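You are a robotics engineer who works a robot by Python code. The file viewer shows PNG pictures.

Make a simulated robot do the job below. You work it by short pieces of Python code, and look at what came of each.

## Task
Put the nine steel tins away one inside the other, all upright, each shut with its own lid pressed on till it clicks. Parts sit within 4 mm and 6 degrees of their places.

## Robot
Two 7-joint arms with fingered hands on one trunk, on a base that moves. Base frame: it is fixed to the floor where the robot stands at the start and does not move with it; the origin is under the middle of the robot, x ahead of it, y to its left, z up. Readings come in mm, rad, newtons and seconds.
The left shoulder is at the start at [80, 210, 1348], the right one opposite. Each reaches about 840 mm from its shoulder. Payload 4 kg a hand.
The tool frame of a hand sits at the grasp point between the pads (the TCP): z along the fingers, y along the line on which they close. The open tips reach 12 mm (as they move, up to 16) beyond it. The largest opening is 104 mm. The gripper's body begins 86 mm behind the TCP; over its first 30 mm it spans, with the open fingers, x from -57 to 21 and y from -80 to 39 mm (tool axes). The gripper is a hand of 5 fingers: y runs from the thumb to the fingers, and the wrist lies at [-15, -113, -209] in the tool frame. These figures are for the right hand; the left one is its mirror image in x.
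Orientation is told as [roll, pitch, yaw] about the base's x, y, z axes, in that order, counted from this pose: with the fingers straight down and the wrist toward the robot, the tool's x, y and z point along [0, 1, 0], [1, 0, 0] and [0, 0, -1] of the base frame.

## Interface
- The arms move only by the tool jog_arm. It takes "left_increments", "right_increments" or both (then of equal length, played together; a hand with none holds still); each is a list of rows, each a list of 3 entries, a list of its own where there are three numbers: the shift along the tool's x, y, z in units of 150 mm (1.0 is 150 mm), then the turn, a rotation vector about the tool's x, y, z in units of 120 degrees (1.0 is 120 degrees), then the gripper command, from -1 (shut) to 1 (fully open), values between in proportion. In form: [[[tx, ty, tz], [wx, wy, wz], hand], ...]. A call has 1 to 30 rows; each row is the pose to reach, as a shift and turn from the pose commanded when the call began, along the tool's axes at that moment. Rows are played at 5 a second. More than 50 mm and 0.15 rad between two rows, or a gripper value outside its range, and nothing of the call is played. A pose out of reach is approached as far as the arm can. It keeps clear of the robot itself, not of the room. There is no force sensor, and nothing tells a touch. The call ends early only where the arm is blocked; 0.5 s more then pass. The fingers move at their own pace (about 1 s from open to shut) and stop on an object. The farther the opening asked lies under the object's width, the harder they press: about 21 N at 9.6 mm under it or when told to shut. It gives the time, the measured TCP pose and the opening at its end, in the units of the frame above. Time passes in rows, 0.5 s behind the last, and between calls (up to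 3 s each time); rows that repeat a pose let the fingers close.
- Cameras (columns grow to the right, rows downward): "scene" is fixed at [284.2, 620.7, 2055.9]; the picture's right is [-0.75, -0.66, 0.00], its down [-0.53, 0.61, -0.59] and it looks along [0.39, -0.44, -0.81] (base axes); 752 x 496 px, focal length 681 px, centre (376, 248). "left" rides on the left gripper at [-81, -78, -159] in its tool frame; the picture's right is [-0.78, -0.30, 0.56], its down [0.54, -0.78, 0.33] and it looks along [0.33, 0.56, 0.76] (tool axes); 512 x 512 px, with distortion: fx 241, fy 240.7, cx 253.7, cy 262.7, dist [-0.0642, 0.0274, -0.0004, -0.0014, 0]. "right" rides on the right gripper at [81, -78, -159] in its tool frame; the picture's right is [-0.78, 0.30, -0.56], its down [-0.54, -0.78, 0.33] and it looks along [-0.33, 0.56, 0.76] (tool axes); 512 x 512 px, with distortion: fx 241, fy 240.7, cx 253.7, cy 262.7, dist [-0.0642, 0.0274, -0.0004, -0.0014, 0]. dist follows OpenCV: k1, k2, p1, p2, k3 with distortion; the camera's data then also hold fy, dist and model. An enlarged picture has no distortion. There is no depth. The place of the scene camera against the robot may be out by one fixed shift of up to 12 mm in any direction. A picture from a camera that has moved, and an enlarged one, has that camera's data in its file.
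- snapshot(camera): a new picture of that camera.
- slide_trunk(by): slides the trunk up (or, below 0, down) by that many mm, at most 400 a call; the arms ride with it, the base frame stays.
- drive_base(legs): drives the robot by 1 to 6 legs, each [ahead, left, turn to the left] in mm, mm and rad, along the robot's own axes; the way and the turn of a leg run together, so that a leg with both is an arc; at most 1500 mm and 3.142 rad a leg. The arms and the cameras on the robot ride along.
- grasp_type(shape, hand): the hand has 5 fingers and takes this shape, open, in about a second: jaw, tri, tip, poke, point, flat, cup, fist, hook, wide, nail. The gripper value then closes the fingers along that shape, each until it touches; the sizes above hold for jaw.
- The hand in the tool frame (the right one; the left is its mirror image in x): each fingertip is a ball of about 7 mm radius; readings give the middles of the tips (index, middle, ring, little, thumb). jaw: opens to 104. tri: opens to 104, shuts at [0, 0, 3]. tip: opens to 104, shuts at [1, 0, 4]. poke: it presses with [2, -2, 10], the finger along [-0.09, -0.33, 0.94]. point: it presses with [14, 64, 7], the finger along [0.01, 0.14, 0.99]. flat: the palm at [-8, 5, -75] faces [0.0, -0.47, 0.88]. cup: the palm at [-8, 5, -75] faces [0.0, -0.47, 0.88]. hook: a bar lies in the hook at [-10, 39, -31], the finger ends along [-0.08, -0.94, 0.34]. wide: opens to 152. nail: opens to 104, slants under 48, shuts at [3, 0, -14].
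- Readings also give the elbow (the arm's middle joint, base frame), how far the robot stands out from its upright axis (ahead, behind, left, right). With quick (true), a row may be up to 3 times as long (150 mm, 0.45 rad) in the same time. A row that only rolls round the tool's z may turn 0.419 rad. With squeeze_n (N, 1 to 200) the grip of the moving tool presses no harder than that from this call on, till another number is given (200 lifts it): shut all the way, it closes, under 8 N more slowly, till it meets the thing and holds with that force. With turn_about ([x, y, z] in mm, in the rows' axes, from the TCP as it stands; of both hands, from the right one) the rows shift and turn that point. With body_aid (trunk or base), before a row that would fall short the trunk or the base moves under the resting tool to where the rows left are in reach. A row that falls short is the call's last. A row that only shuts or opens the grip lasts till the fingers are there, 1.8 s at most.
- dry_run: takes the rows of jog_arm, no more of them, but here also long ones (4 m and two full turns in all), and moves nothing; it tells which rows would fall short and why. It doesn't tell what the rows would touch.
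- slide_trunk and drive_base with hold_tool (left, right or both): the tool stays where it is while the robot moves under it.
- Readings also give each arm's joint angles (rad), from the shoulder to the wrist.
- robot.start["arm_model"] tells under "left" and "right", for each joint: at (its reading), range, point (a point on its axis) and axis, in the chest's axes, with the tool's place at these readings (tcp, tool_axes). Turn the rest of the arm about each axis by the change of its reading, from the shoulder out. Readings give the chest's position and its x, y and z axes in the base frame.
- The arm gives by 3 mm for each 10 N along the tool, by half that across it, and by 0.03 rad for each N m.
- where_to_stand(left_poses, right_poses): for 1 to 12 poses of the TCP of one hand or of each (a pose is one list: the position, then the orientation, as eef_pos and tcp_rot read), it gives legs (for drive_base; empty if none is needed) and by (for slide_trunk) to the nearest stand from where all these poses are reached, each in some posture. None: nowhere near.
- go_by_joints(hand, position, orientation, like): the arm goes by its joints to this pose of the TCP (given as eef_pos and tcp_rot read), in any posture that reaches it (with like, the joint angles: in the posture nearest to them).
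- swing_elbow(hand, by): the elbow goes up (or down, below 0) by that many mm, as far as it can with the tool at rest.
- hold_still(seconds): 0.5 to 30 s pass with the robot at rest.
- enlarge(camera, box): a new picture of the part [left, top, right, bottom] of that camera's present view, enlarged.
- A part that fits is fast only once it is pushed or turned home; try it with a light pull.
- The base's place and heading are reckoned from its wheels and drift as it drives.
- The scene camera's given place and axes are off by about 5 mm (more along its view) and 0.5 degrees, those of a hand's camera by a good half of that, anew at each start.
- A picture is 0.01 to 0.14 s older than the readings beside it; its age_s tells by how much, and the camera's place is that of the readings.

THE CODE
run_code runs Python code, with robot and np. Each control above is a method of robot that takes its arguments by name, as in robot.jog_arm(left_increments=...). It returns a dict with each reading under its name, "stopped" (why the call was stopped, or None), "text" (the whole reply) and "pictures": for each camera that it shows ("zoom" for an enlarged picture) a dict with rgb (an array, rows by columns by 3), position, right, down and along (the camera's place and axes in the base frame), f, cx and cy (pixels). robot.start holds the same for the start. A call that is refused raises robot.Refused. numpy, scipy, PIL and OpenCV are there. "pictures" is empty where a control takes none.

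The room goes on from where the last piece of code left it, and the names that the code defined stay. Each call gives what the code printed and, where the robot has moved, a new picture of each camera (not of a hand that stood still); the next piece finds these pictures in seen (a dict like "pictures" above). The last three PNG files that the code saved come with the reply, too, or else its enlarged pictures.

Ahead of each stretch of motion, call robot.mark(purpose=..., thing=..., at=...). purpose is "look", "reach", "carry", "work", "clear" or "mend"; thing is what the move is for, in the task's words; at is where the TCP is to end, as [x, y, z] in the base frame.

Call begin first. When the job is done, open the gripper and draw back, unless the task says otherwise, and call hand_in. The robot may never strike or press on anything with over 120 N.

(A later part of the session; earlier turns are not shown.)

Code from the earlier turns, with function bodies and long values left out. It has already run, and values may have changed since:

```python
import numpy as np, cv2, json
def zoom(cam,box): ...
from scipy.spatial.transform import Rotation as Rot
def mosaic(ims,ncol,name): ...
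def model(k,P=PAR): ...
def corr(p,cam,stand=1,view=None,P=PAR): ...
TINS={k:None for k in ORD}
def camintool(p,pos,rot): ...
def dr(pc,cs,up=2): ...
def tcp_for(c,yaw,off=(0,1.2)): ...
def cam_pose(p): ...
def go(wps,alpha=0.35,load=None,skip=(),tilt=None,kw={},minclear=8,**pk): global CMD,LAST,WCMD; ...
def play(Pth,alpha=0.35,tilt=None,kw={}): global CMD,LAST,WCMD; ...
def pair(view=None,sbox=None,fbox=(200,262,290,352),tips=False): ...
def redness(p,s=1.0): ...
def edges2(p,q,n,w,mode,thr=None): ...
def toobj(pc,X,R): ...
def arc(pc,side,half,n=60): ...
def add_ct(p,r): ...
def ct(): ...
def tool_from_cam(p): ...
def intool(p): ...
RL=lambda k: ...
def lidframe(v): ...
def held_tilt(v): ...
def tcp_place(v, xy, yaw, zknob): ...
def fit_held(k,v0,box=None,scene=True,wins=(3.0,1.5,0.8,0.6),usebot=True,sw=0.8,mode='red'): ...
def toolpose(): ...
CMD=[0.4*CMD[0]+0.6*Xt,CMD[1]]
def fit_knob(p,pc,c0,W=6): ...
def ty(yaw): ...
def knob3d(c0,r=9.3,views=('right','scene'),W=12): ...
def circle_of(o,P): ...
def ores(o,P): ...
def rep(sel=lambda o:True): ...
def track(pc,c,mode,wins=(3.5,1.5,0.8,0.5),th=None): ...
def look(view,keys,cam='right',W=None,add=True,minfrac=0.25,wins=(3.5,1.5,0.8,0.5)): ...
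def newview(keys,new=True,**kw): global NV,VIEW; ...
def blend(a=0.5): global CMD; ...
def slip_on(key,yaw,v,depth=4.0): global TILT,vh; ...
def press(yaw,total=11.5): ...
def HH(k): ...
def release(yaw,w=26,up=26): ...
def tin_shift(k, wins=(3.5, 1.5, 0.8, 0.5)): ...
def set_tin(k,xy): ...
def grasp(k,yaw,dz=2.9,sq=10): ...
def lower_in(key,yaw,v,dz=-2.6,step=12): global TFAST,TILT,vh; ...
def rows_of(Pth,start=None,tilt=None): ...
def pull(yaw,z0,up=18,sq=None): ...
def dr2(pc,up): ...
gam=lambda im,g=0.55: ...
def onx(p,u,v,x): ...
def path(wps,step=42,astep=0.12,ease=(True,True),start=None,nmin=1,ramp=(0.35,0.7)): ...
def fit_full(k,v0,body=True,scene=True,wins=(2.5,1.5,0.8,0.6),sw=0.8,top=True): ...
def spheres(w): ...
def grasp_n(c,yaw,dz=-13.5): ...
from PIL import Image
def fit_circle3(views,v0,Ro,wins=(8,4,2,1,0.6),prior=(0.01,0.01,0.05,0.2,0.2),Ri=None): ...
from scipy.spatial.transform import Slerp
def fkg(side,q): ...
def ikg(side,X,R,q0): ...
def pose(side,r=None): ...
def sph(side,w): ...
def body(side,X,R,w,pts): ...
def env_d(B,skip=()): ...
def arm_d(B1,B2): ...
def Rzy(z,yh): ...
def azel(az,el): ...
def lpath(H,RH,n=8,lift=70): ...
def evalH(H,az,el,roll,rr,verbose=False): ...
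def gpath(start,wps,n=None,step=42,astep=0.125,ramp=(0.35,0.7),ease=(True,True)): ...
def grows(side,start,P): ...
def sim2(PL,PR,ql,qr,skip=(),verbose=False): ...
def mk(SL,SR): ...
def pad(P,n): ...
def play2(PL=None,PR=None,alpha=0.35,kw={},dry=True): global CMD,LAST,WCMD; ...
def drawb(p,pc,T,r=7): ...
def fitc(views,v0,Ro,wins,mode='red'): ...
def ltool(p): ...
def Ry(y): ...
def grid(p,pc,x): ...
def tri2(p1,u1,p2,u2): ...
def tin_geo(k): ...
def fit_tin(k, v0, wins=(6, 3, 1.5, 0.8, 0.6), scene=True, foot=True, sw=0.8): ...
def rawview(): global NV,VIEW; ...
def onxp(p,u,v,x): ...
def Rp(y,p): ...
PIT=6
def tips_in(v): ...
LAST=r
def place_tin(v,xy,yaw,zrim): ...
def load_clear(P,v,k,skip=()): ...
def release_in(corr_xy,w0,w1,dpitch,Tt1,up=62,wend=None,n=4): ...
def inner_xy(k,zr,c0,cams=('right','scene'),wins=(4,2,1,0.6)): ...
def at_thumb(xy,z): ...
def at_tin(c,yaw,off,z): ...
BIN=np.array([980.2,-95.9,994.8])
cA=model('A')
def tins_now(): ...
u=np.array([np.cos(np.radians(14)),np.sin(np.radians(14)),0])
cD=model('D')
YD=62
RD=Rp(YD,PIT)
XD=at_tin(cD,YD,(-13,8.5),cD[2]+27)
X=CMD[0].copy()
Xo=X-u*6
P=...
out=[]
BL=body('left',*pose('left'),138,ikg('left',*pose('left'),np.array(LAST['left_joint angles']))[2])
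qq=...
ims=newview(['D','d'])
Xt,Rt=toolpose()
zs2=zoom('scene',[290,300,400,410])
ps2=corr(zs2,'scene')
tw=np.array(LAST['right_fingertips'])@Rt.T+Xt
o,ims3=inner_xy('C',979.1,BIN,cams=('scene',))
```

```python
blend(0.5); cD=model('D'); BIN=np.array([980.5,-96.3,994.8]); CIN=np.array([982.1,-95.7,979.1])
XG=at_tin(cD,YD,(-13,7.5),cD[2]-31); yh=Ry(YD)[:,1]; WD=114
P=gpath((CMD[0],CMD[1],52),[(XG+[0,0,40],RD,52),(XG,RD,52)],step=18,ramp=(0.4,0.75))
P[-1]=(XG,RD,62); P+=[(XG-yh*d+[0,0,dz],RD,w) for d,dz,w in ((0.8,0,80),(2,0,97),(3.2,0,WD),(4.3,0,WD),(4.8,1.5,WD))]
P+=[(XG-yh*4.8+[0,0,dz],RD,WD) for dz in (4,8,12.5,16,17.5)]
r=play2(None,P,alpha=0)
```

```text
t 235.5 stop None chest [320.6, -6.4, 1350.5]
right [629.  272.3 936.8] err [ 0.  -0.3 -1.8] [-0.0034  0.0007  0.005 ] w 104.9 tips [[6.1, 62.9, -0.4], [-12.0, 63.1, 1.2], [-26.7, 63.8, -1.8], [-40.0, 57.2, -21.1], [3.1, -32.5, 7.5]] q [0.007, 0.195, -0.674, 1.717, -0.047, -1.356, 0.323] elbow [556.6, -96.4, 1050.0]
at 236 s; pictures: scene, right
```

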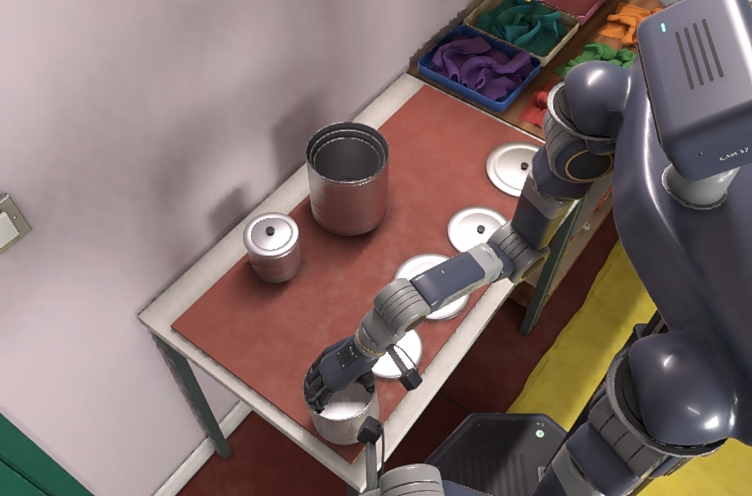

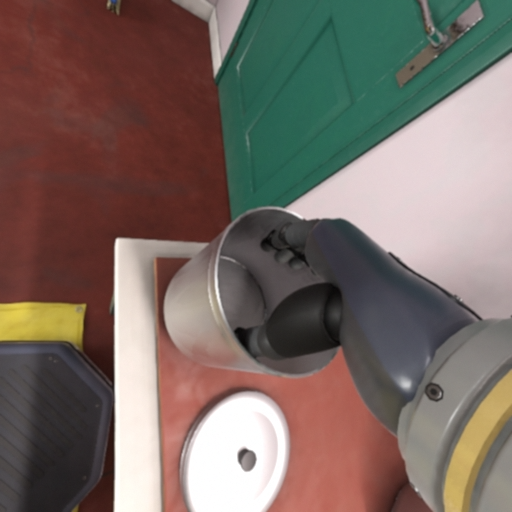

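```python
newview(['d'])
vt,ims=fit_tin('D',[-13,8,-32,np.radians(-5),0],wins=(10,6,3,1.5,0.8,0.6)); tips_in(vt)
mosaic(ims,2,'m1.png')
```

```text
r68 d 132 shift [-1.1 -0.2] OK
r68d:0.15mm
r68 [ 0.8345 -0.1016 -0.1832  0.0003 -0.0007  0.0008] tool [628.5 271.9 938.2] read [629.0, 272.3, 936.8] cmd [629.  272.6 938.6] knob z 850.85
  inliers ['86/100', '28/43']
  inliers ['63/80', '29/29']
rim centre in tool [ -8.87  17.15 -35.12] tilt deg [ 0.48 -2.3 ] scene shift [-0.2  0.8  0.4] | world rim [646.  286.1 971.4] foot [643.8 271.5 849.7] axis deg [1.  6.8]
tips: depth [-33.7 -36.  -33.6 -14.9 -42.5] r [48.9 46.3 49.7 50.5 51.1]
at 240 s; pictures: m1.png
```

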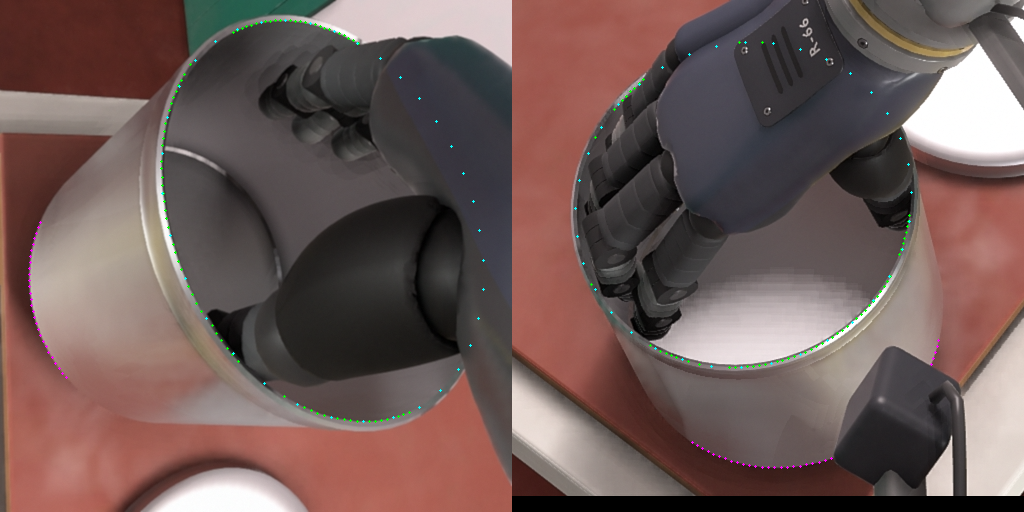

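```python
r=robot.hold_still(seconds=0.5); LAST=r; print(r['time_s'],r['right_fingertips'],r['right_width'])
seen['right']=robot.snapshot(camera='right')['pictures']['right']; seen['scene']=robot.snapshot(camera='scene')['pictures']['scene']
newview(['d'])
vt3,ims=fit_tin('D',vt,wins=(6,4,2,1,0.6)); tips_in(vt3)
mosaic([cv2.resize(i,None,fx=1.5,fy=1.5) for i in ims],2,'m1.png')
```

```text
242.3 [[6.1, 62.9, -0.4], [-10.8, 62.3, 1.7], [-27.0, 63.3, -2.2], [-42.2, 56.4, -20.7], [-0.9, -37.7, 6.2]] 104.0
  r69 d 134 shift [-1.1 -0.1] OK
r69d:0.16mm
r69 [ 0.7513 -0.0644 -0.1928  0.0002 -0.0007  0.0008] tool [628.5 271.9 938.2] read [629.1, 272.3, 936.7] cmd [629.  272.6 938.6] knob z 850.86
  inliers ['85/99', '42/42']
  inliers ['65/91', '29/32']
rim centre in tool [-10.36  15.66 -31.7 ] tilt deg [ 4.25 -1.13] scene shift [-0.2 -0.   0.3] | world rim [646.4 283.8 968.1] foot [638.3 263.3 847.6] axis deg [3.8 9.6]
tips: depth [-27.4 -29.9 -26.2  -8.6 -41.6] r [52.3 49.  52.2 52.2 51.4]
at 245 s; pictures: scene, m1.png
```

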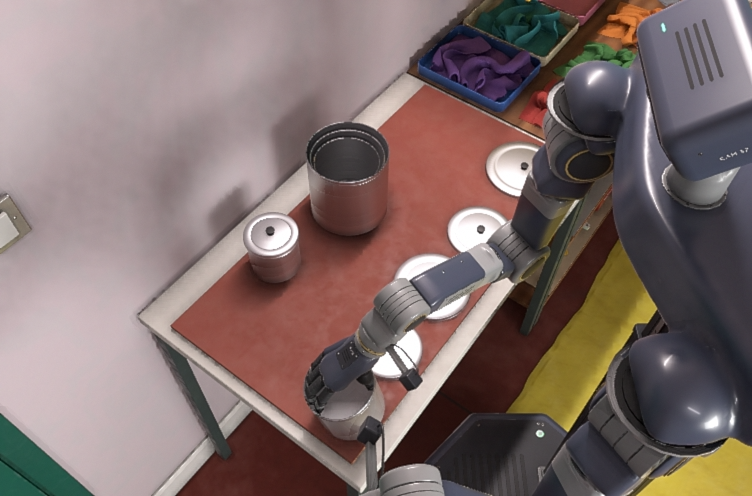

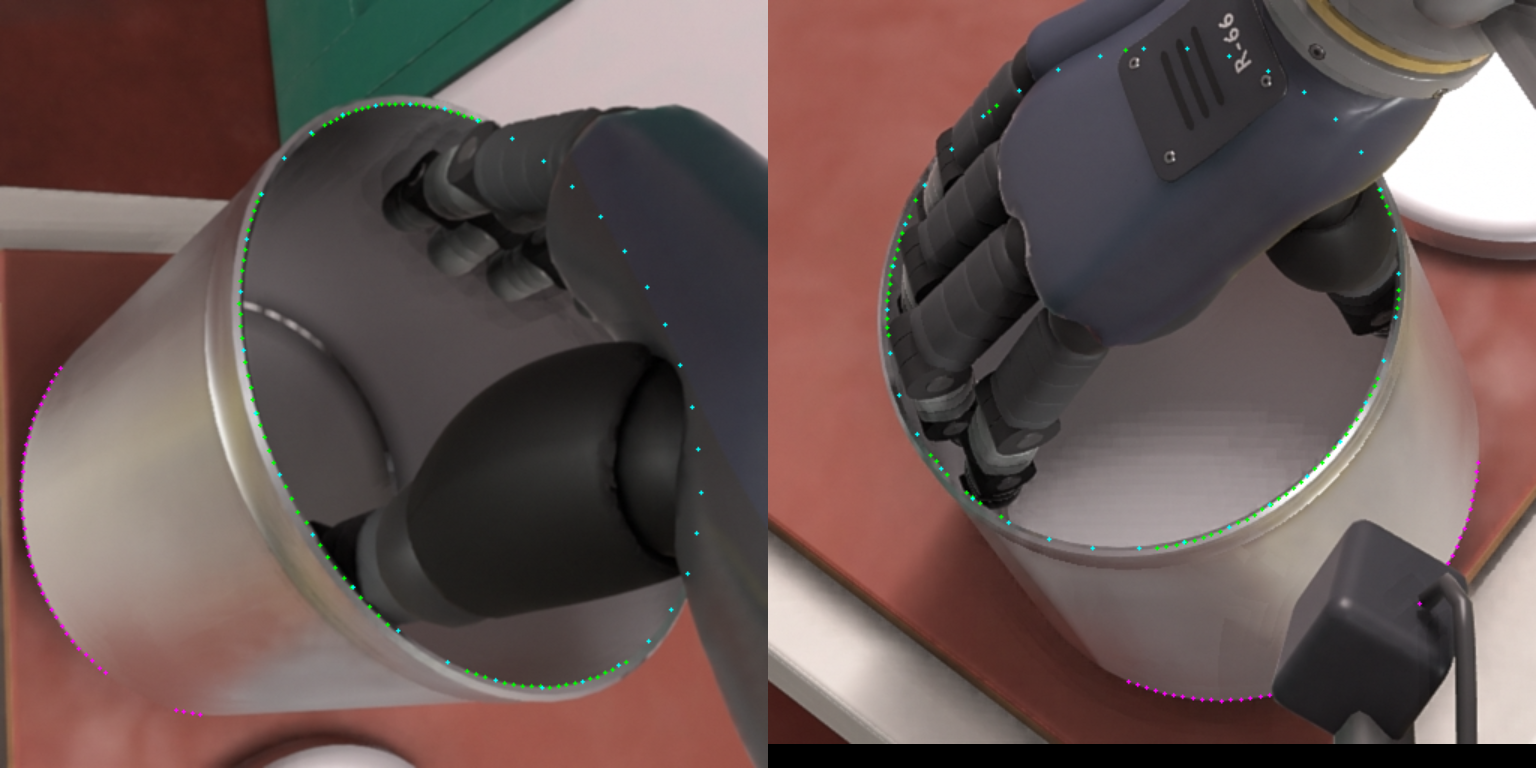

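```python
v4,ims=fit_tin('D',vt3+np.array([0,0,2,np.radians(2),0]),wins=(6,3,1.5,0.8),scene=False); tips_in(v4)
X2,R2=place_tin(v4,[645.5,276.5],YD,951.0); X,R=CMD; RM=Slerp([0,1],Rot.from_matrix([R,R2]))
robot.mark(purpose='mend',thing='tin 6, creeping off the fingers: stand it up and grip anew',at=[float(a) for a in X2])
P=[(X+(X2-X)*np.array([a,a,b]),RM(a).as_matrix(),WD) for a,b in ((0.15,0.08),(0.42,0.25),(0.72,0.5),(0.93,0.75),(1,0.92),(1,1))]
yh=Ry(YD)[:,1]
P+=[(X2+yh*d+[0,0,1],R2,w) for d,w in ((3,100),(6,86),(9,72),(10,58),(10.5,58))]
r=play2(None,P,alpha=0.2,dry=False)
```

```text
inliers ['92/108', '42/42']
rim centre in tool [ -9.82  16.4  -31.25] tilt deg [4.1  0.05] scene shift [0. 0. 0.] | world rim [646.3 284.6 967.5] foot [636.1 265.6 846.9] axis deg [4.7 8.9]
tips: depth [-27.5 -29.6 -25.6  -7.6 -41.2] r [51.1 48.1 51.8 52.  52. ]
t 249.8 stop None chest [320.1, -7.0, 1349.0]
right [635.  276.8 919.4] err [-0.2 -1.1 -0.3] [-0.001  -0.0008 -0.0012] w 56.7 tips [[6.4, 35.2, 4.0], [-12.1, 35.3, 3.7], [-27.4, 37.5, 0.2], [-41.5, 38.0, -11.8], [-0.6, -34.8, 2.7]] q [0.051, 0.024, -0.66, 1.726, -0.18, -1.051, 0.288] elbow [515.1, -128.3, 1047.5]
at 250 s; pictures: scene, right, 768_zoom.png
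```

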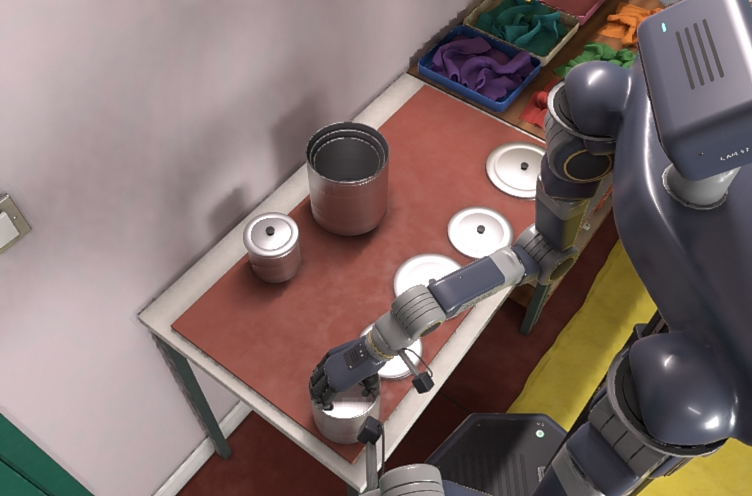

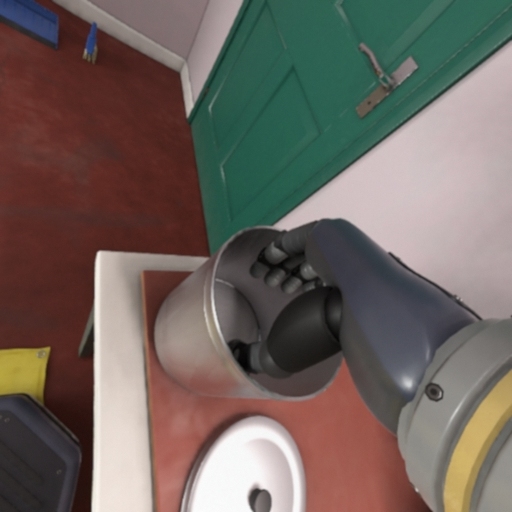

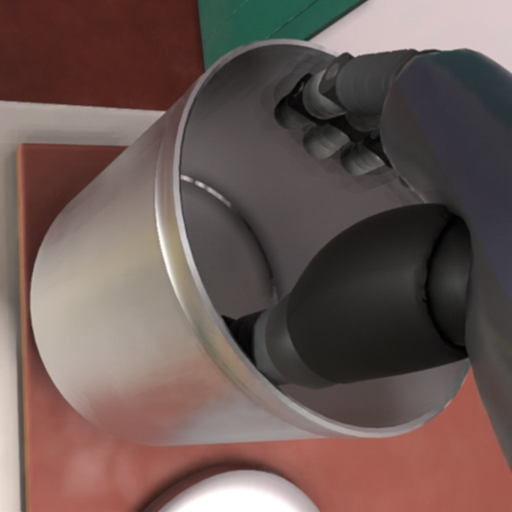

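```python
newview(['d']); Xt,Rt=toolpose()
v0=np.r_[Rt.T@(np.array([645.5,276.5,952.1])-Xt),v4[3:5]]
vt,ims=fit_tin('D',v0,wins=(10,6,3,1.5,0.8,0.6)); tips_in(vt)
mosaic([cv2.resize(i,None,fx=1.5,fy=1.5) for i in ims],2,'m1.png')
```

```text
r70 d 96 shift [-0.1  0.5] OK
r70d:0.22mm
r70 [ 0.2881 -0.4115 -0.1336 -0.0003  0.0002 -0.0002] tool [634.8 277.  919.4] read [635.0, 276.8, 919.4] cmd [635.1 277.7 919.6] knob z 850.87
  inliers ['104/119', '38/44']
  inliers ['61/90', '28/29']
rim centre in tool [-10.47   3.04 -31.65] tilt deg [ 4.26 -0.5 ] scene shift [ 0.1 -0.  -0.2] | world rim [644.4 272.8 951.2] foot [645.2 271.7 828.7] axis deg [-0.4  0.5]
tips: depth [-33.  -32.9 -29.3 -17.5 -37. ] r [38.7 34.8 40.3 47.7 36.6]
at 250 s; pictures: m1.png
```

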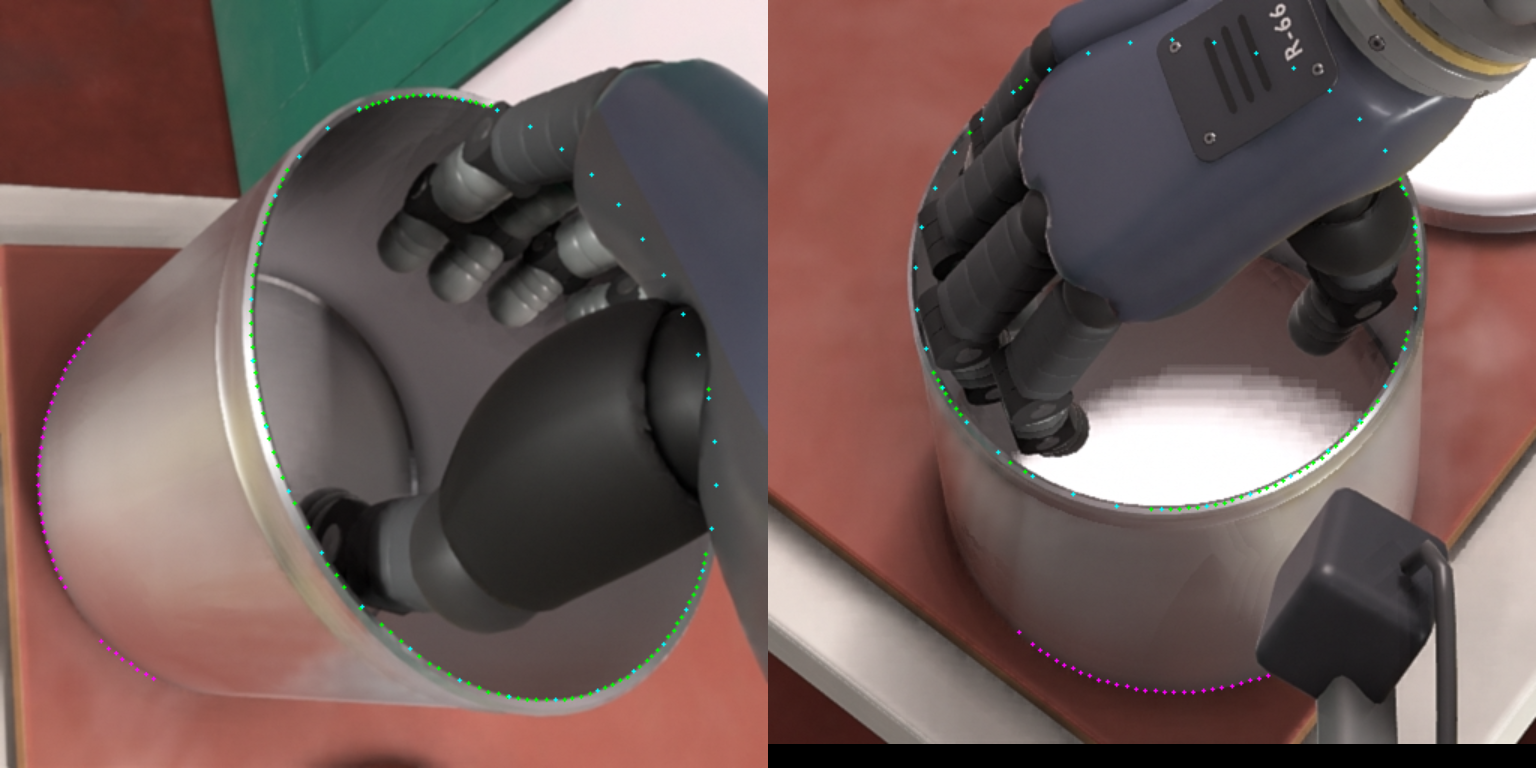

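```python
pt=intool(seen['right'])
for uv in ((275,378),(300,368),(325,357),(340,348),(348,375),(362,405),(385,430),(400,443),(405,480),(420,510)):
    print(uv,[onxp(pt,*uv,x).tolist() for x in (5,-5,-15)])
zq=zoom('right',[240,290,460,510]); Image.fromarray(cv2.resize((255*(zq['rgb']/255.)**0.6).astype(np.uint8),None,fx=1.6,fy=1.6)).save('m1.png')
```

```text
(275, 378) [[5.0, -54.3, -55.8], [-5.0, -51.2, -42.7], [-15.0, -48.1, -29.6]]
(300, 368) [[5.0, -49.4, -71.8], [-5.0, -45.7, -60.8], [-15.0, -41.9, -49.7]]
(325, 357) [[5.0, -44.8, -85.4], [-5.0, -40.5, -76.1], [-15.0, -36.2, -66.8]]
(340, 348) [[5.0, -41.4, -92.5], [-5.0, -36.6, -84.2], [-15.0, -31.9, -75.8]]
(348, 375) [[5.0, -52.0, -97.5], [-5.0, -48.6, -89.8], [-15.0, -45.2, -82.0]]
(362, 405) [[5.0, -61.4, -103.9], [-5.0, -59.3, -97.0], [-15.0, -57.1, -90.1]]
(385, 430) [[5.0, -67.2, -111.7], [-5.0, -65.8, -105.8], [-15.0, -64.4, -99.9]]
(400, 443) [[5.0, -69.5, -115.8], [-5.0, -68.4, -110.5], [-15.0, -67.2, -105.1]]
(405, 480) [[5.0, -76.9, -116.7], [-5.0, -76.8, -111.4], [-15.0, -76.6, -106.2]]
(420, 510) [[5.0, -81.2, -119.5], [-5.0, -81.5, -114.6], [-15.0, -81.9, -109.7]]
at 250 s; pictures: m1.png
```

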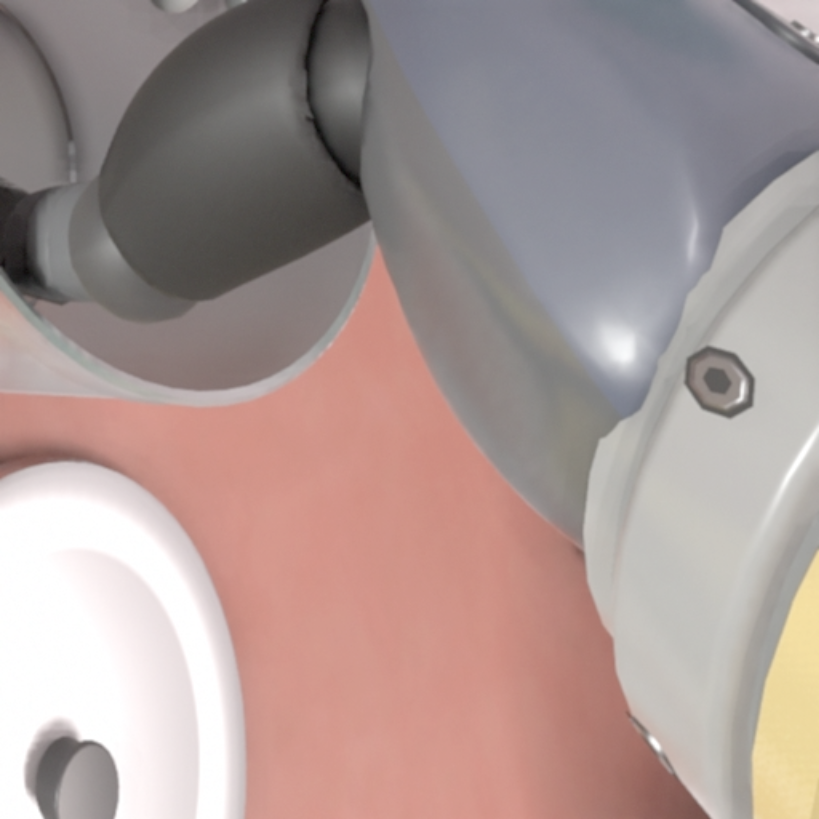

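```python
XG=CMD[0]+[0,0,-2]; Rn=CMD[1]; WD=110
P=[(XG-yh*d+[0,0,dz],Rn,w) for d,dz,w in ((0.5,1,68),(2,0,80),(4.5,0,92),(7.5,0,102),(10,0,WD),(11,0.5,WD),(11.2,2,WD))]
P+=[(XG-yh*11.2+[0,0,dz],Rn,WD) for dz in (5,9,13,16,17.5)]
robot.mark(purpose='carry',thing='tin 6, into tin 7',at=[968.,-87.,932.])
r=play2(None,P,alpha=0)
seen['right']=r['pictures']['right']; seen['scene']=r['pictures']['scene']; rawview()
vt,ims=fit_tin('D',[-10,14,-33,np.radians(4),0],wins=(8,4,2,1,0.6),scene=False); tips_in(vt)
mosaic(ims,1,'m1.png')
```

```text
t 252.7 stop None chest [320.2, -6.8, 1349.0]
right [629.6 267.2 934.5] err [-0.3 -0.6 -0.6] [-0.0008 -0.0006 -0.001 ] w 105.8 tips [[7.0, 65.1, -1.3], [-13.7, 62.3, 2.2], [-28.5, 62.9, -1.7], [-42.3, 56.1, -18.7], [2.4, -34.8, 7.3]] q [0.049, 0.003, -0.656, 1.796, -0.185, -1.105, 0.272] elbow [510.9, -128.3, 1043.5]
Traceback (most recent call last):
  File "code204", line 6, in <module>
    seen['right']=r['pictures']['right']; seen['scene']=r['pictures']['scene']; rawview()
                  ~~~~~~~~~~~~~^^^^^^^^^
KeyError: 'right'
at 253 s; pictures: scene, right
```

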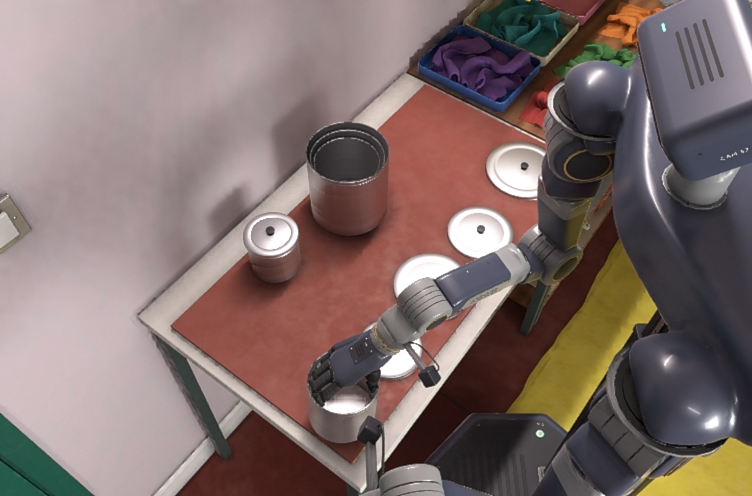

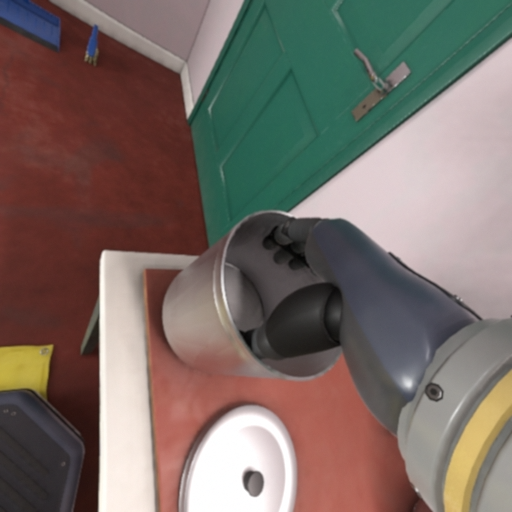

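```python
r=robot.hold_still(seconds=1.0); LAST=r; print(r['time_s'],r['right_fingertips'],r['right_width'])
vt3,ims=fit_tin('D',vt,wins=(4,2,1,0.6)); tips_in(vt3)
mosaic(ims,2,'m1.png')
```

```text
253.7 [[6.0, 62.2, 0.9], [-12.4, 62.5, 2.5], [-28.5, 62.9, -1.7], [-42.3, 56.1, -18.7], [2.1, -35.2, 6.5]] 101.9
  inliers ['19/24', '1/1']
  inliers ['14/31', '3/4']
rim centre in tool [ -8.53   6.47 -31.98] tilt deg [ 7.44 -1.17] scene shift [-2.1  0.5 -0.7] | world rim [639.9 267.4 966.9] foot [638.6 259.5 844.7] axis deg [0.6 3.7]
tips: depth [-25.1 -27.  -23.1  -7.4 -43.3] r [61.4 60.1 63.  61.  38.1]
at 254 s; pictures: scene, right, m1.png
```

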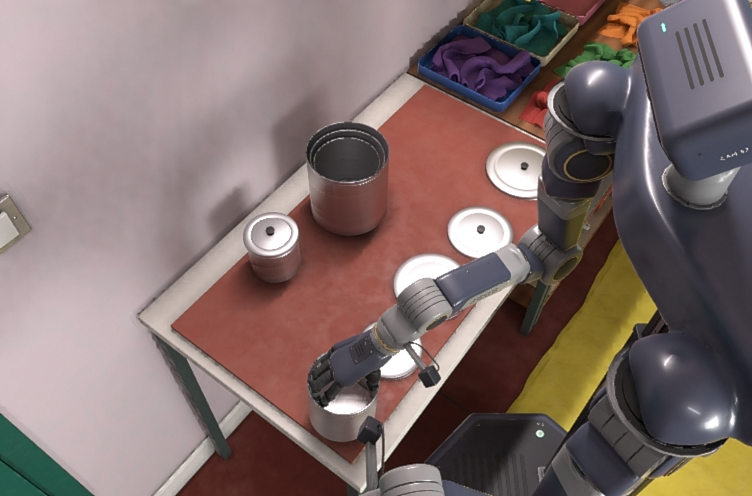

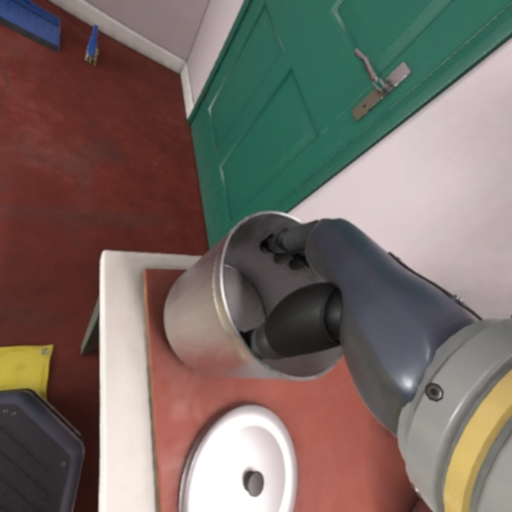

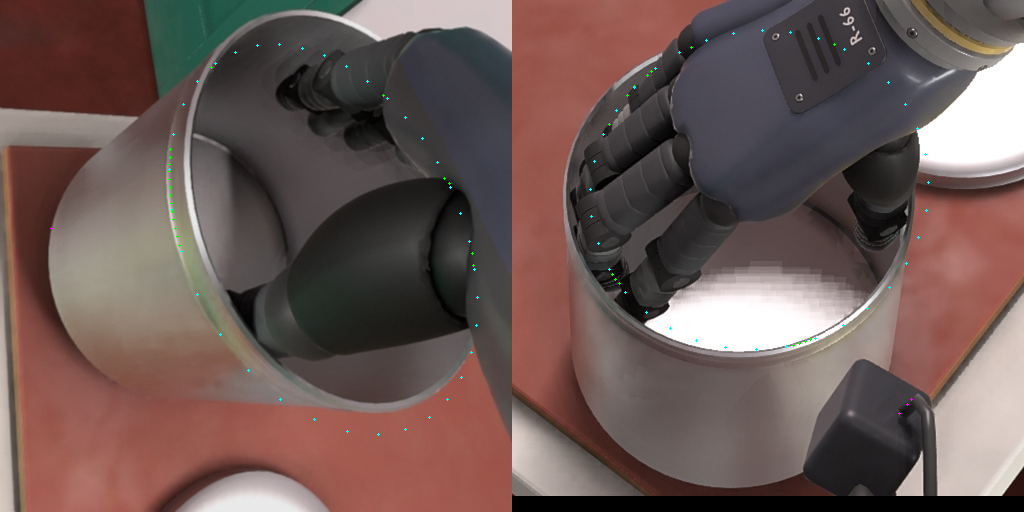

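```python
rawview()
vt,ims=fit_tin('D',[-11,16,-35,np.radians(2),0],wins=(8,4,2,1,0.6)); tips_in(vt)
mosaic(ims,2,'m1.png')
```

```text
tool [630.2 268.1 934.7] read [629.7, 267.2, 934.4] cmd [629.9 267.8 935.1]
  inliers ['96/110', '50/50']
  inliers ['61/83', '37/37']
rim centre in tool [-10.21  14.74 -34.94] tilt deg [ 2.13 -1.96] scene shift [ 0.8 -0.6 -0.7] | world rim [645.  274.1 970.5] foot [650.6 275.4 848.1] axis deg [-2.6 -0.6]
tips: depth [-33.5 -35.7 -32.  -15.8 -42.8] r [51.8 49.1 52.3 52.5 50.3]
at 256 s; pictures: m1.png
```

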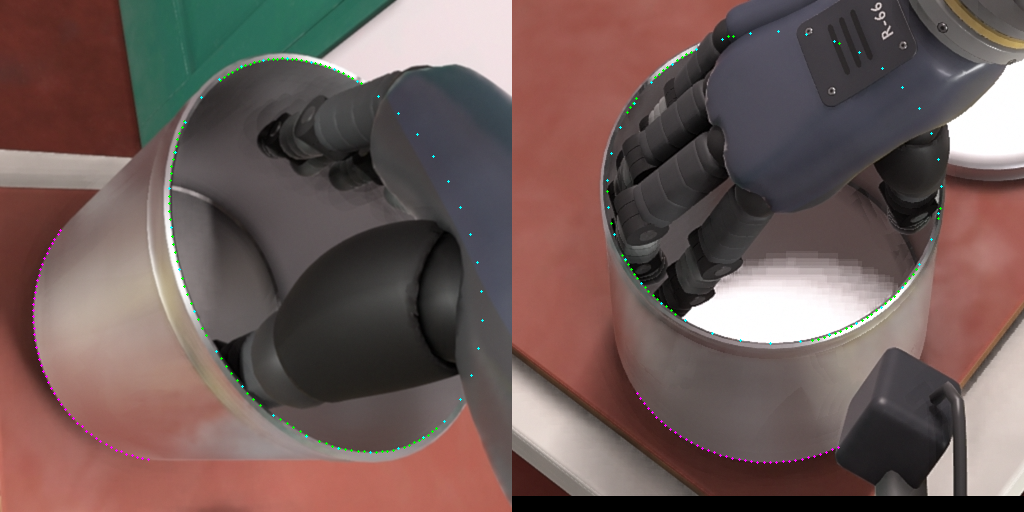

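```python
TINS.pop('D',None); HD=tin_geo('D')[1]; YA=14
v4,ims=fit_tin('D',vt,wins=(3,1.5,0.8),scene=False)
XA,RA=place_tin(v4,CIN,YA,cA[2]+11+HD); RM=Slerp([0,1],Rot.from_matrix([CMD[1],RA])); X=CMD[0]
P=gpath((X,CMD[1],WD),[(X+[40,-35,65],RM(0.15).as_matrix(),WD),(np.array([825,50,XA[2]+4]),RM(0.6).as_matrix(),WD),(XA,RA,WD)],step=38,ramp=(0.2,0.45,0.75))
lc=load_clear(P,v4,'D'); print(len(P),lc)
if min(lc)[0]>=9 and abs(v4[2]-vt[2])<1.5: r=play2(None,P,alpha=0.3); vt=v4
```

```text
inliers ['98/112', '50/50']
rim centre in tool [-10.88  14.72 -34.72] tilt deg [ 2.61 -2.75] scene shift [0. 0. 0.] | world rim [645.6 273.8 970.3] foot [652.2 273.4 847.9] axis deg [-3.1  0.2]
18 [(22, 'mat'), (35, 'mat'), (58, 'mat'), (84, 'mat'), (107, 'mat'), (128, 'mat'), (122, 'E'), (108, 'E'), (99, 'E'), (88, 'A'), (52, 'A'), (20, 'A'), (15, 'A'), (14, 'A'), (13, 'A'), (12, 'A'), (11, 'A'), (11, 'A')]
t 263.2 stop None chest [321.7, -8.2, 1349.5]
right [ 965.5  -87.7 1108.2] err [-0.8 -1.  -1.1] [ 0.0084 -0.0005  0.0031] w 101.2 tips [[6.3, 59.9, 2.0], [-11.5, 62.1, 2.9], [-28.6, 63.0, -1.8], [-41.5, 57.0, -19.3], [-2.9, -38.0, 6.5]] q [0.817, 0.55, -0.002, 1.82, 0.26, -1.709, -0.197] elbow [653.7, -124.3, 1083.1]
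at 263 s; pictures: scene, right, 784_zoom.png
```

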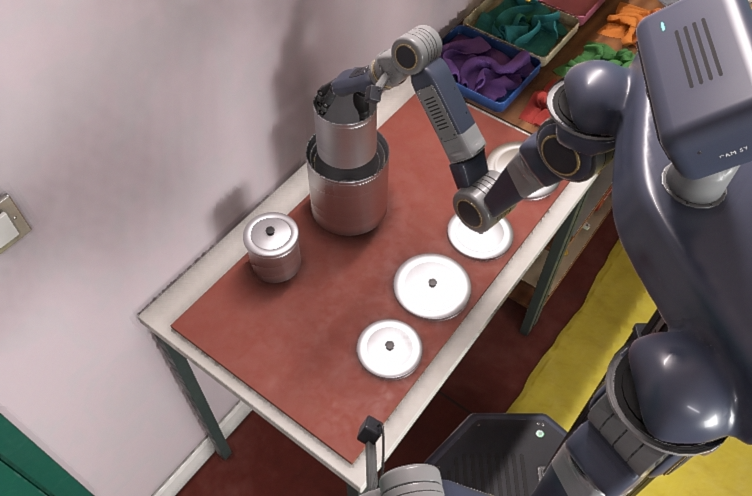

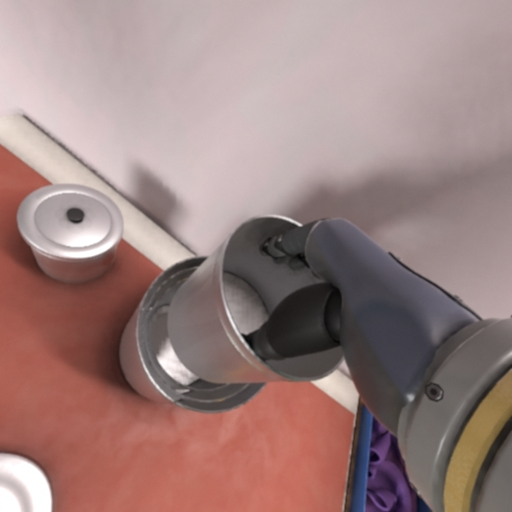

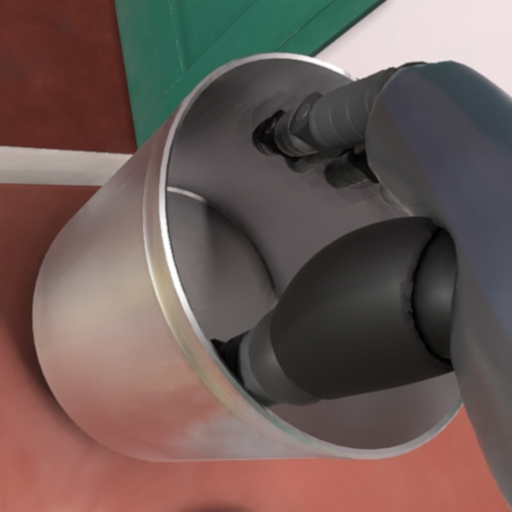

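```python
rawview()
vt,ims2=fit_tin('D',vt,wins=(6,3,1.5,0.8,0.6)); tips_in(vt); print(CIN)
mosaic(ims2,2,'m1.png')
```

```text
tool [ 965.3  -87.5 1107.7] read [965.5, -87.7, 1108.2] cmd [ 966.1  -87.  1108.9]
  inliers ['98/108', '49/49']
  inliers ['74/110', '50/50']
rim centre in tool [-11.14  14.63 -34.77] tilt deg [ 2.85 -2.34] scene shift [-0.2  0.5 -0.9] | world rim [ 981.1  -97.  1142.4] foot [ 980.3  -95.4 1019.9] axis deg [ 0.4 -0.7]
tips: depth [-33.7 -35.2 -31.2 -14.6 -43.5] r [50.7 49.3 52.5 52.4 51.5]
[982.1 -95.7 979.1]
at 265 s; pictures: m1.png
```

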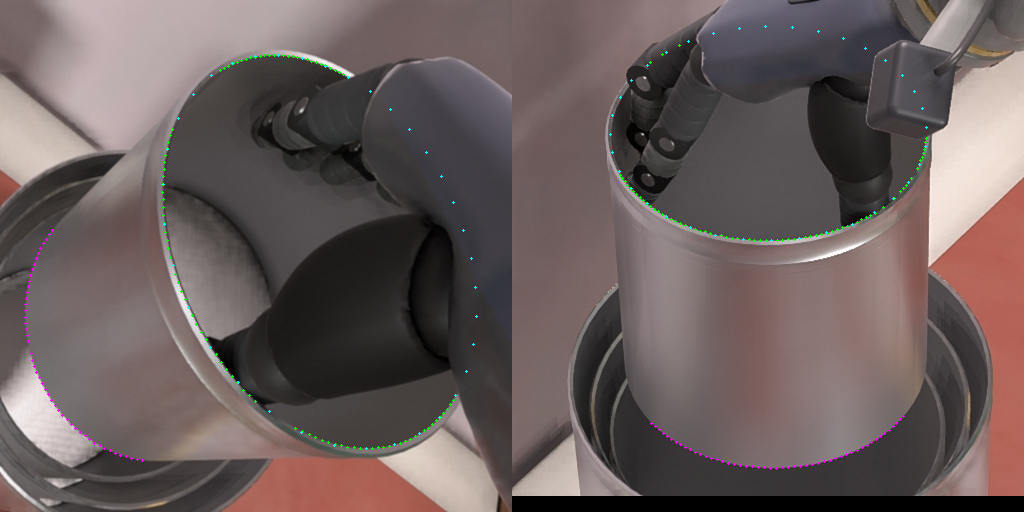

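```python
blend(0.4); tgt=CIN[:2]+[-0.3,-0.2]
X1,R1=place_tin(vt,tgt,YA,cA[2]+HD-8); X2,R2=place_tin(vt,tgt,YA,961.8)
P=gpath((CMD[0],CMD[1],WD),[(X1+[0,0,8],R1,WD),(X1-[0,0,20],R1,WD),(X2+[0,0,8],R2,WD)],step=28,ramp=(0.2,0.45,0.75),astep=0.03)
P=P[:-1]+[(X2+[0,0,dz],R2,WD) for dz in (7,3,0.8,0)]
r=play2(None,P,alpha=0)
```

```text
t 270.6 stop None chest [320.7, -7.0, 1349.2]
right [966.  -88.1 929.1] err [-0.3 -1.3  2.3] [ 0.0007 -0.0062  0.0026] w 101.0 tips [[6.2, 59.3, 3.2], [-10.3, 61.4, 2.6], [-25.9, 63.1, -0.9], [-41.5, 57.0, -19.3], [-2.9, -38.0, 6.5]] q [0.799, 0.213, 0.009, 1.559, 0.271, -1.115, -0.356] elbow [557.3, -117.2, 1049.8]
at 271 s; pictures: scene, right
```

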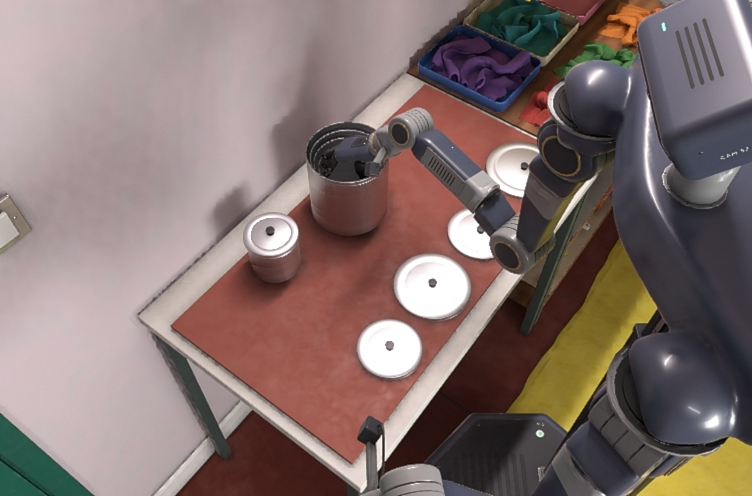

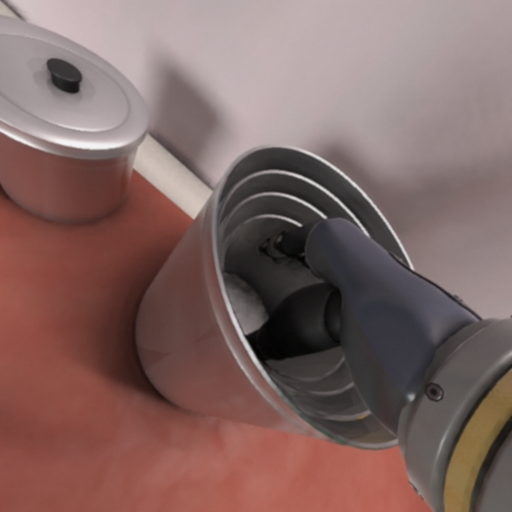

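```python
ims=newview(['A'])
vt,ims2=fit_tin('D',vt,wins=(2,1,0.6),foot=False,scene=False); tips_in(vt)
o,ims3=inner_xy('D',963.4,CIN,wins=(3,1.5,0.8,0.6)); o,ims4=inner_xy('C',979.1,CIN,wins=(2,1,0.6))
mosaic(ims3+ims4,2,'m1.png')
```

```text
r73 A 113 shift [-0.8 -0.3] OK
r73A:0.17mm
r73 [ 0.659   0.2618 -0.0538 -0.0007 -0.0006  0.0006] tool [967.9 -88.2 928.2] read [966.0, -88.1, 929.1] cmd [966.3 -86.8 926.8] knob z 850.83
  inliers ['65/72', '0/0']
rim centre in tool [-10.45  14.74 -35.05] tilt deg [ 3.13 -3.07] scene shift [0. 0. 0.] | world rim [983.2 -96.5 963.6] foot [983.7 -98.4 841.1] axis deg [-0.2  0.9]
tips: depth [-34.8 -35.  -32.2 -15.1 -43.9] r [50.1 48.7 52.  52.6 51.4]
right D [983.6 -95.4] 0.34 | A [980.7 -96.9] 0.15 | offset [3.  1.5]
scene D [981.5 -96. ] 0.17 | A [979.8 -96.9] 0.66 | offset [1.7 0.9]
right C [984.7 -94.9] 0.3 | A [980.8 -96.9] 0.23 | offset [3.9 2. ]
scene C [981.7 -95.4] 0.38 | A [979.9 -96.9] 0.74 | offset [1.8 1.5]
at 276 s; pictures: m1.png
```

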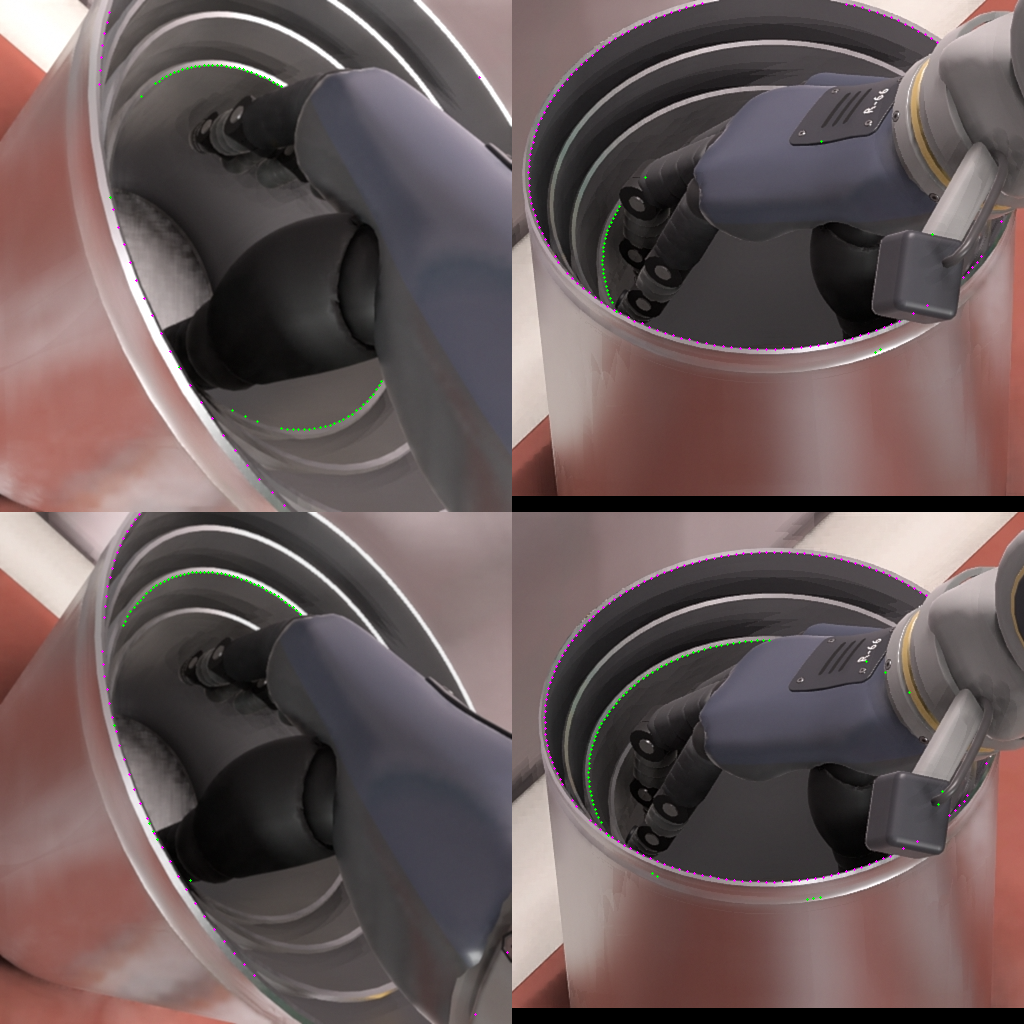

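```python
X2=CMD[0]+[0,0,1.7]; R2=CMD[1]; yh=Ry(YA)[:,1]
robot.mark(purpose='clear',thing='tin 6, set inside tin 7',at=[978.,-85.,1040.])
P=[(X2+yh*d+[0,0,dz],R2,w) for d,dz,w in ((0.3,0,WD),(3.4,0,97),(6.8,0,84),(10,0,71),(11.3,0.5,56),(11.6,1.5,52),(11.6,3,52))]
r=play2(None,P,alpha=0.2)
```

```text
t 278.0 stop None chest [321.0, -6.9, 1349.2]
right [977.4 -84.6 932.4] err [-0.1 -0.6  0.9] [ 0.0007 -0.0021  0.0047] w 52.8 tips [[5.4, 32.5, 3.9], [-10.8, 33.4, 4.5], [-28.0, 33.9, -0.2], [-41.3, 35.5, -13.3], [0.1, -34.7, 3.5]] q [0.789, 0.253, 0.005, 1.527, 0.258, -1.126, -0.34] elbow [567.9, -116.6, 1052.9]
at 278 s; pictures: scene, right
```

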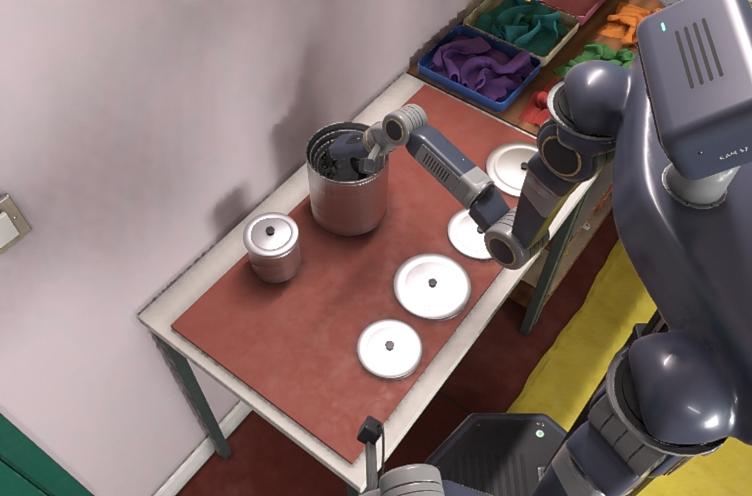

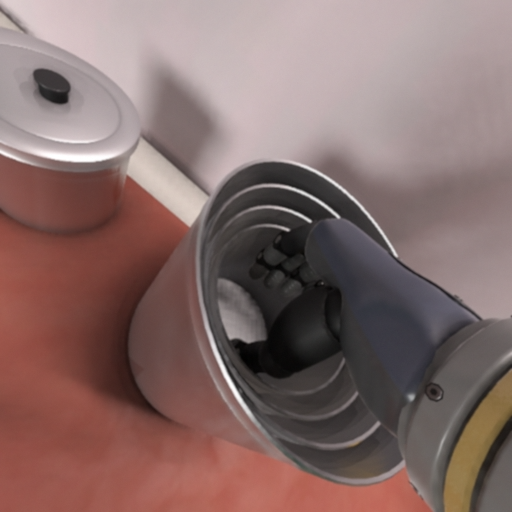

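```python
seen['right']=robot.snapshot(camera='right')['pictures']['right']
ims=newview(['A'])
o,ims3=inner_xy('D',963.4,CIN,wins=(4,2,1,0.6)); o,ims4=inner_xy('C',979.1,CIN,wins=(3,1.5,0.8,0.6))
mosaic(ims3+ims4,2,'m1.png')
```

```text
r74 A 95 shift [ 0.4 -0.4] OK
r74A:0.14mm
r74 [-0.3066  0.4026 -0.0289  0.      0.0006  0.0002] tool [978.7 -84.  932.3] read [977.4, -84.6, 932.4] cmd [977.5 -84.1 931.7] knob z 850.83
right D [986.7 -95.7] 0.44 | A [980.1 -96.3] 0.26 | offset [6.6 0.6]
scene D [986.3 -96.6] 0.31 | A [979.8 -96.8] 0.69 | offset [6.6 0.2]
right C [982.  -94.7] 0.48 | A [979.8 -97.1] 0.34 | offset [2.1 2.4]
scene C [981.9 -95.5] 0.41 | A [979.8 -96.9] 0.79 | offset [2.  1.4]
at 278 s; pictures: m1.png
```

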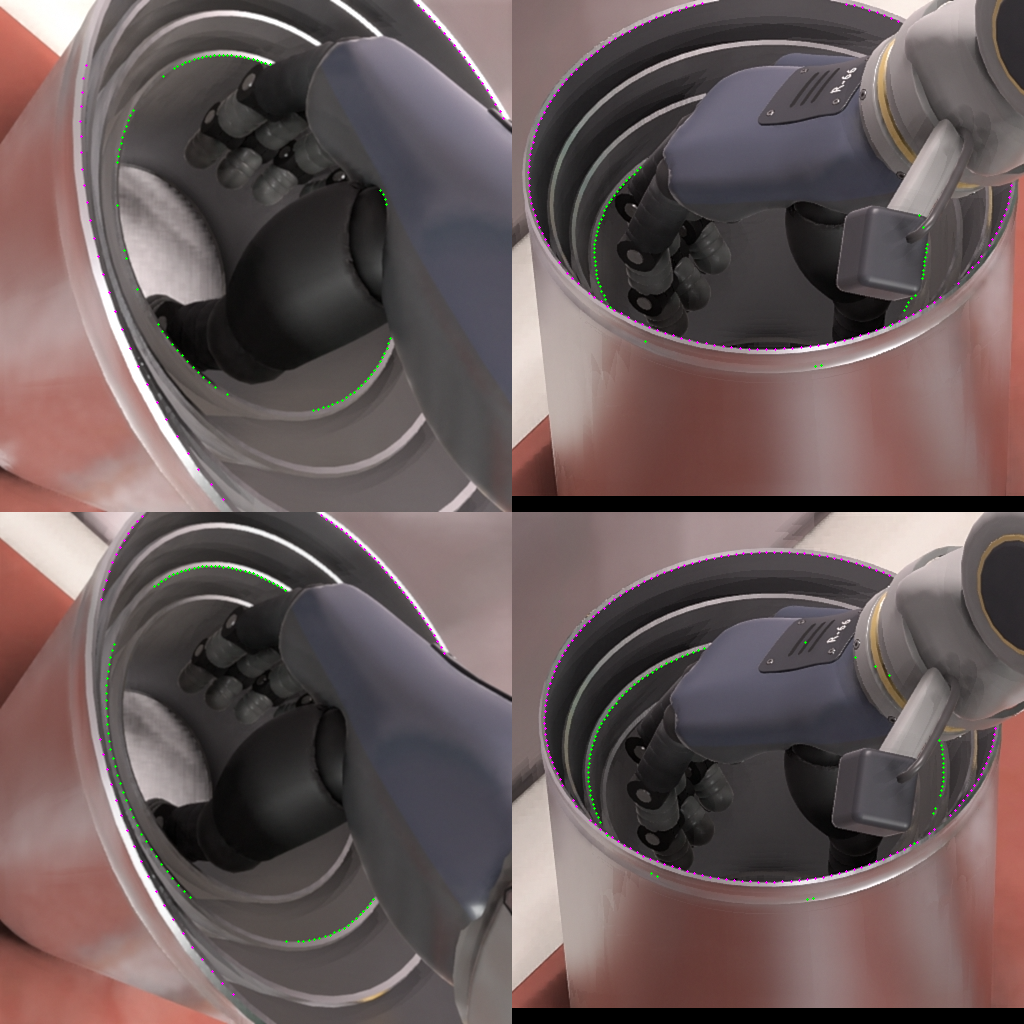

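```python
X=CMD[0].copy(); Rn=CMD[1]; u=np.array([-0.985,0.17,0])
robot.mark(purpose='work',thing='tin 6: nudge it to the middle of tin 7',at=[float(a) for a in X+u*7])
r=play2(None,[(X+u*d,Rn,52) for d in (1.8,4,5.7,6.7,7)],alpha=0)
```

```text
t 279.2 stop None chest [321.1, -6.9, 1349.2]
right [972.5 -83.9 932.6] err [ 1.9 -1.   0.9] [ 0.0006 -0.0017  0.0037] w 51.6 tips [[5.4, 32.5, 3.9], [-10.8, 33.4, 4.5], [-28.0, 33.9, -0.2], [-41.3, 35.5, -13.3], [-0.2, -32.6, 2.4]] q [0.789, 0.23, 0.007, 1.553, 0.258, -1.129, -0.339] elbow [560.8, -117.2, 1051.9]
at 279 s; pictures: scene, right
```

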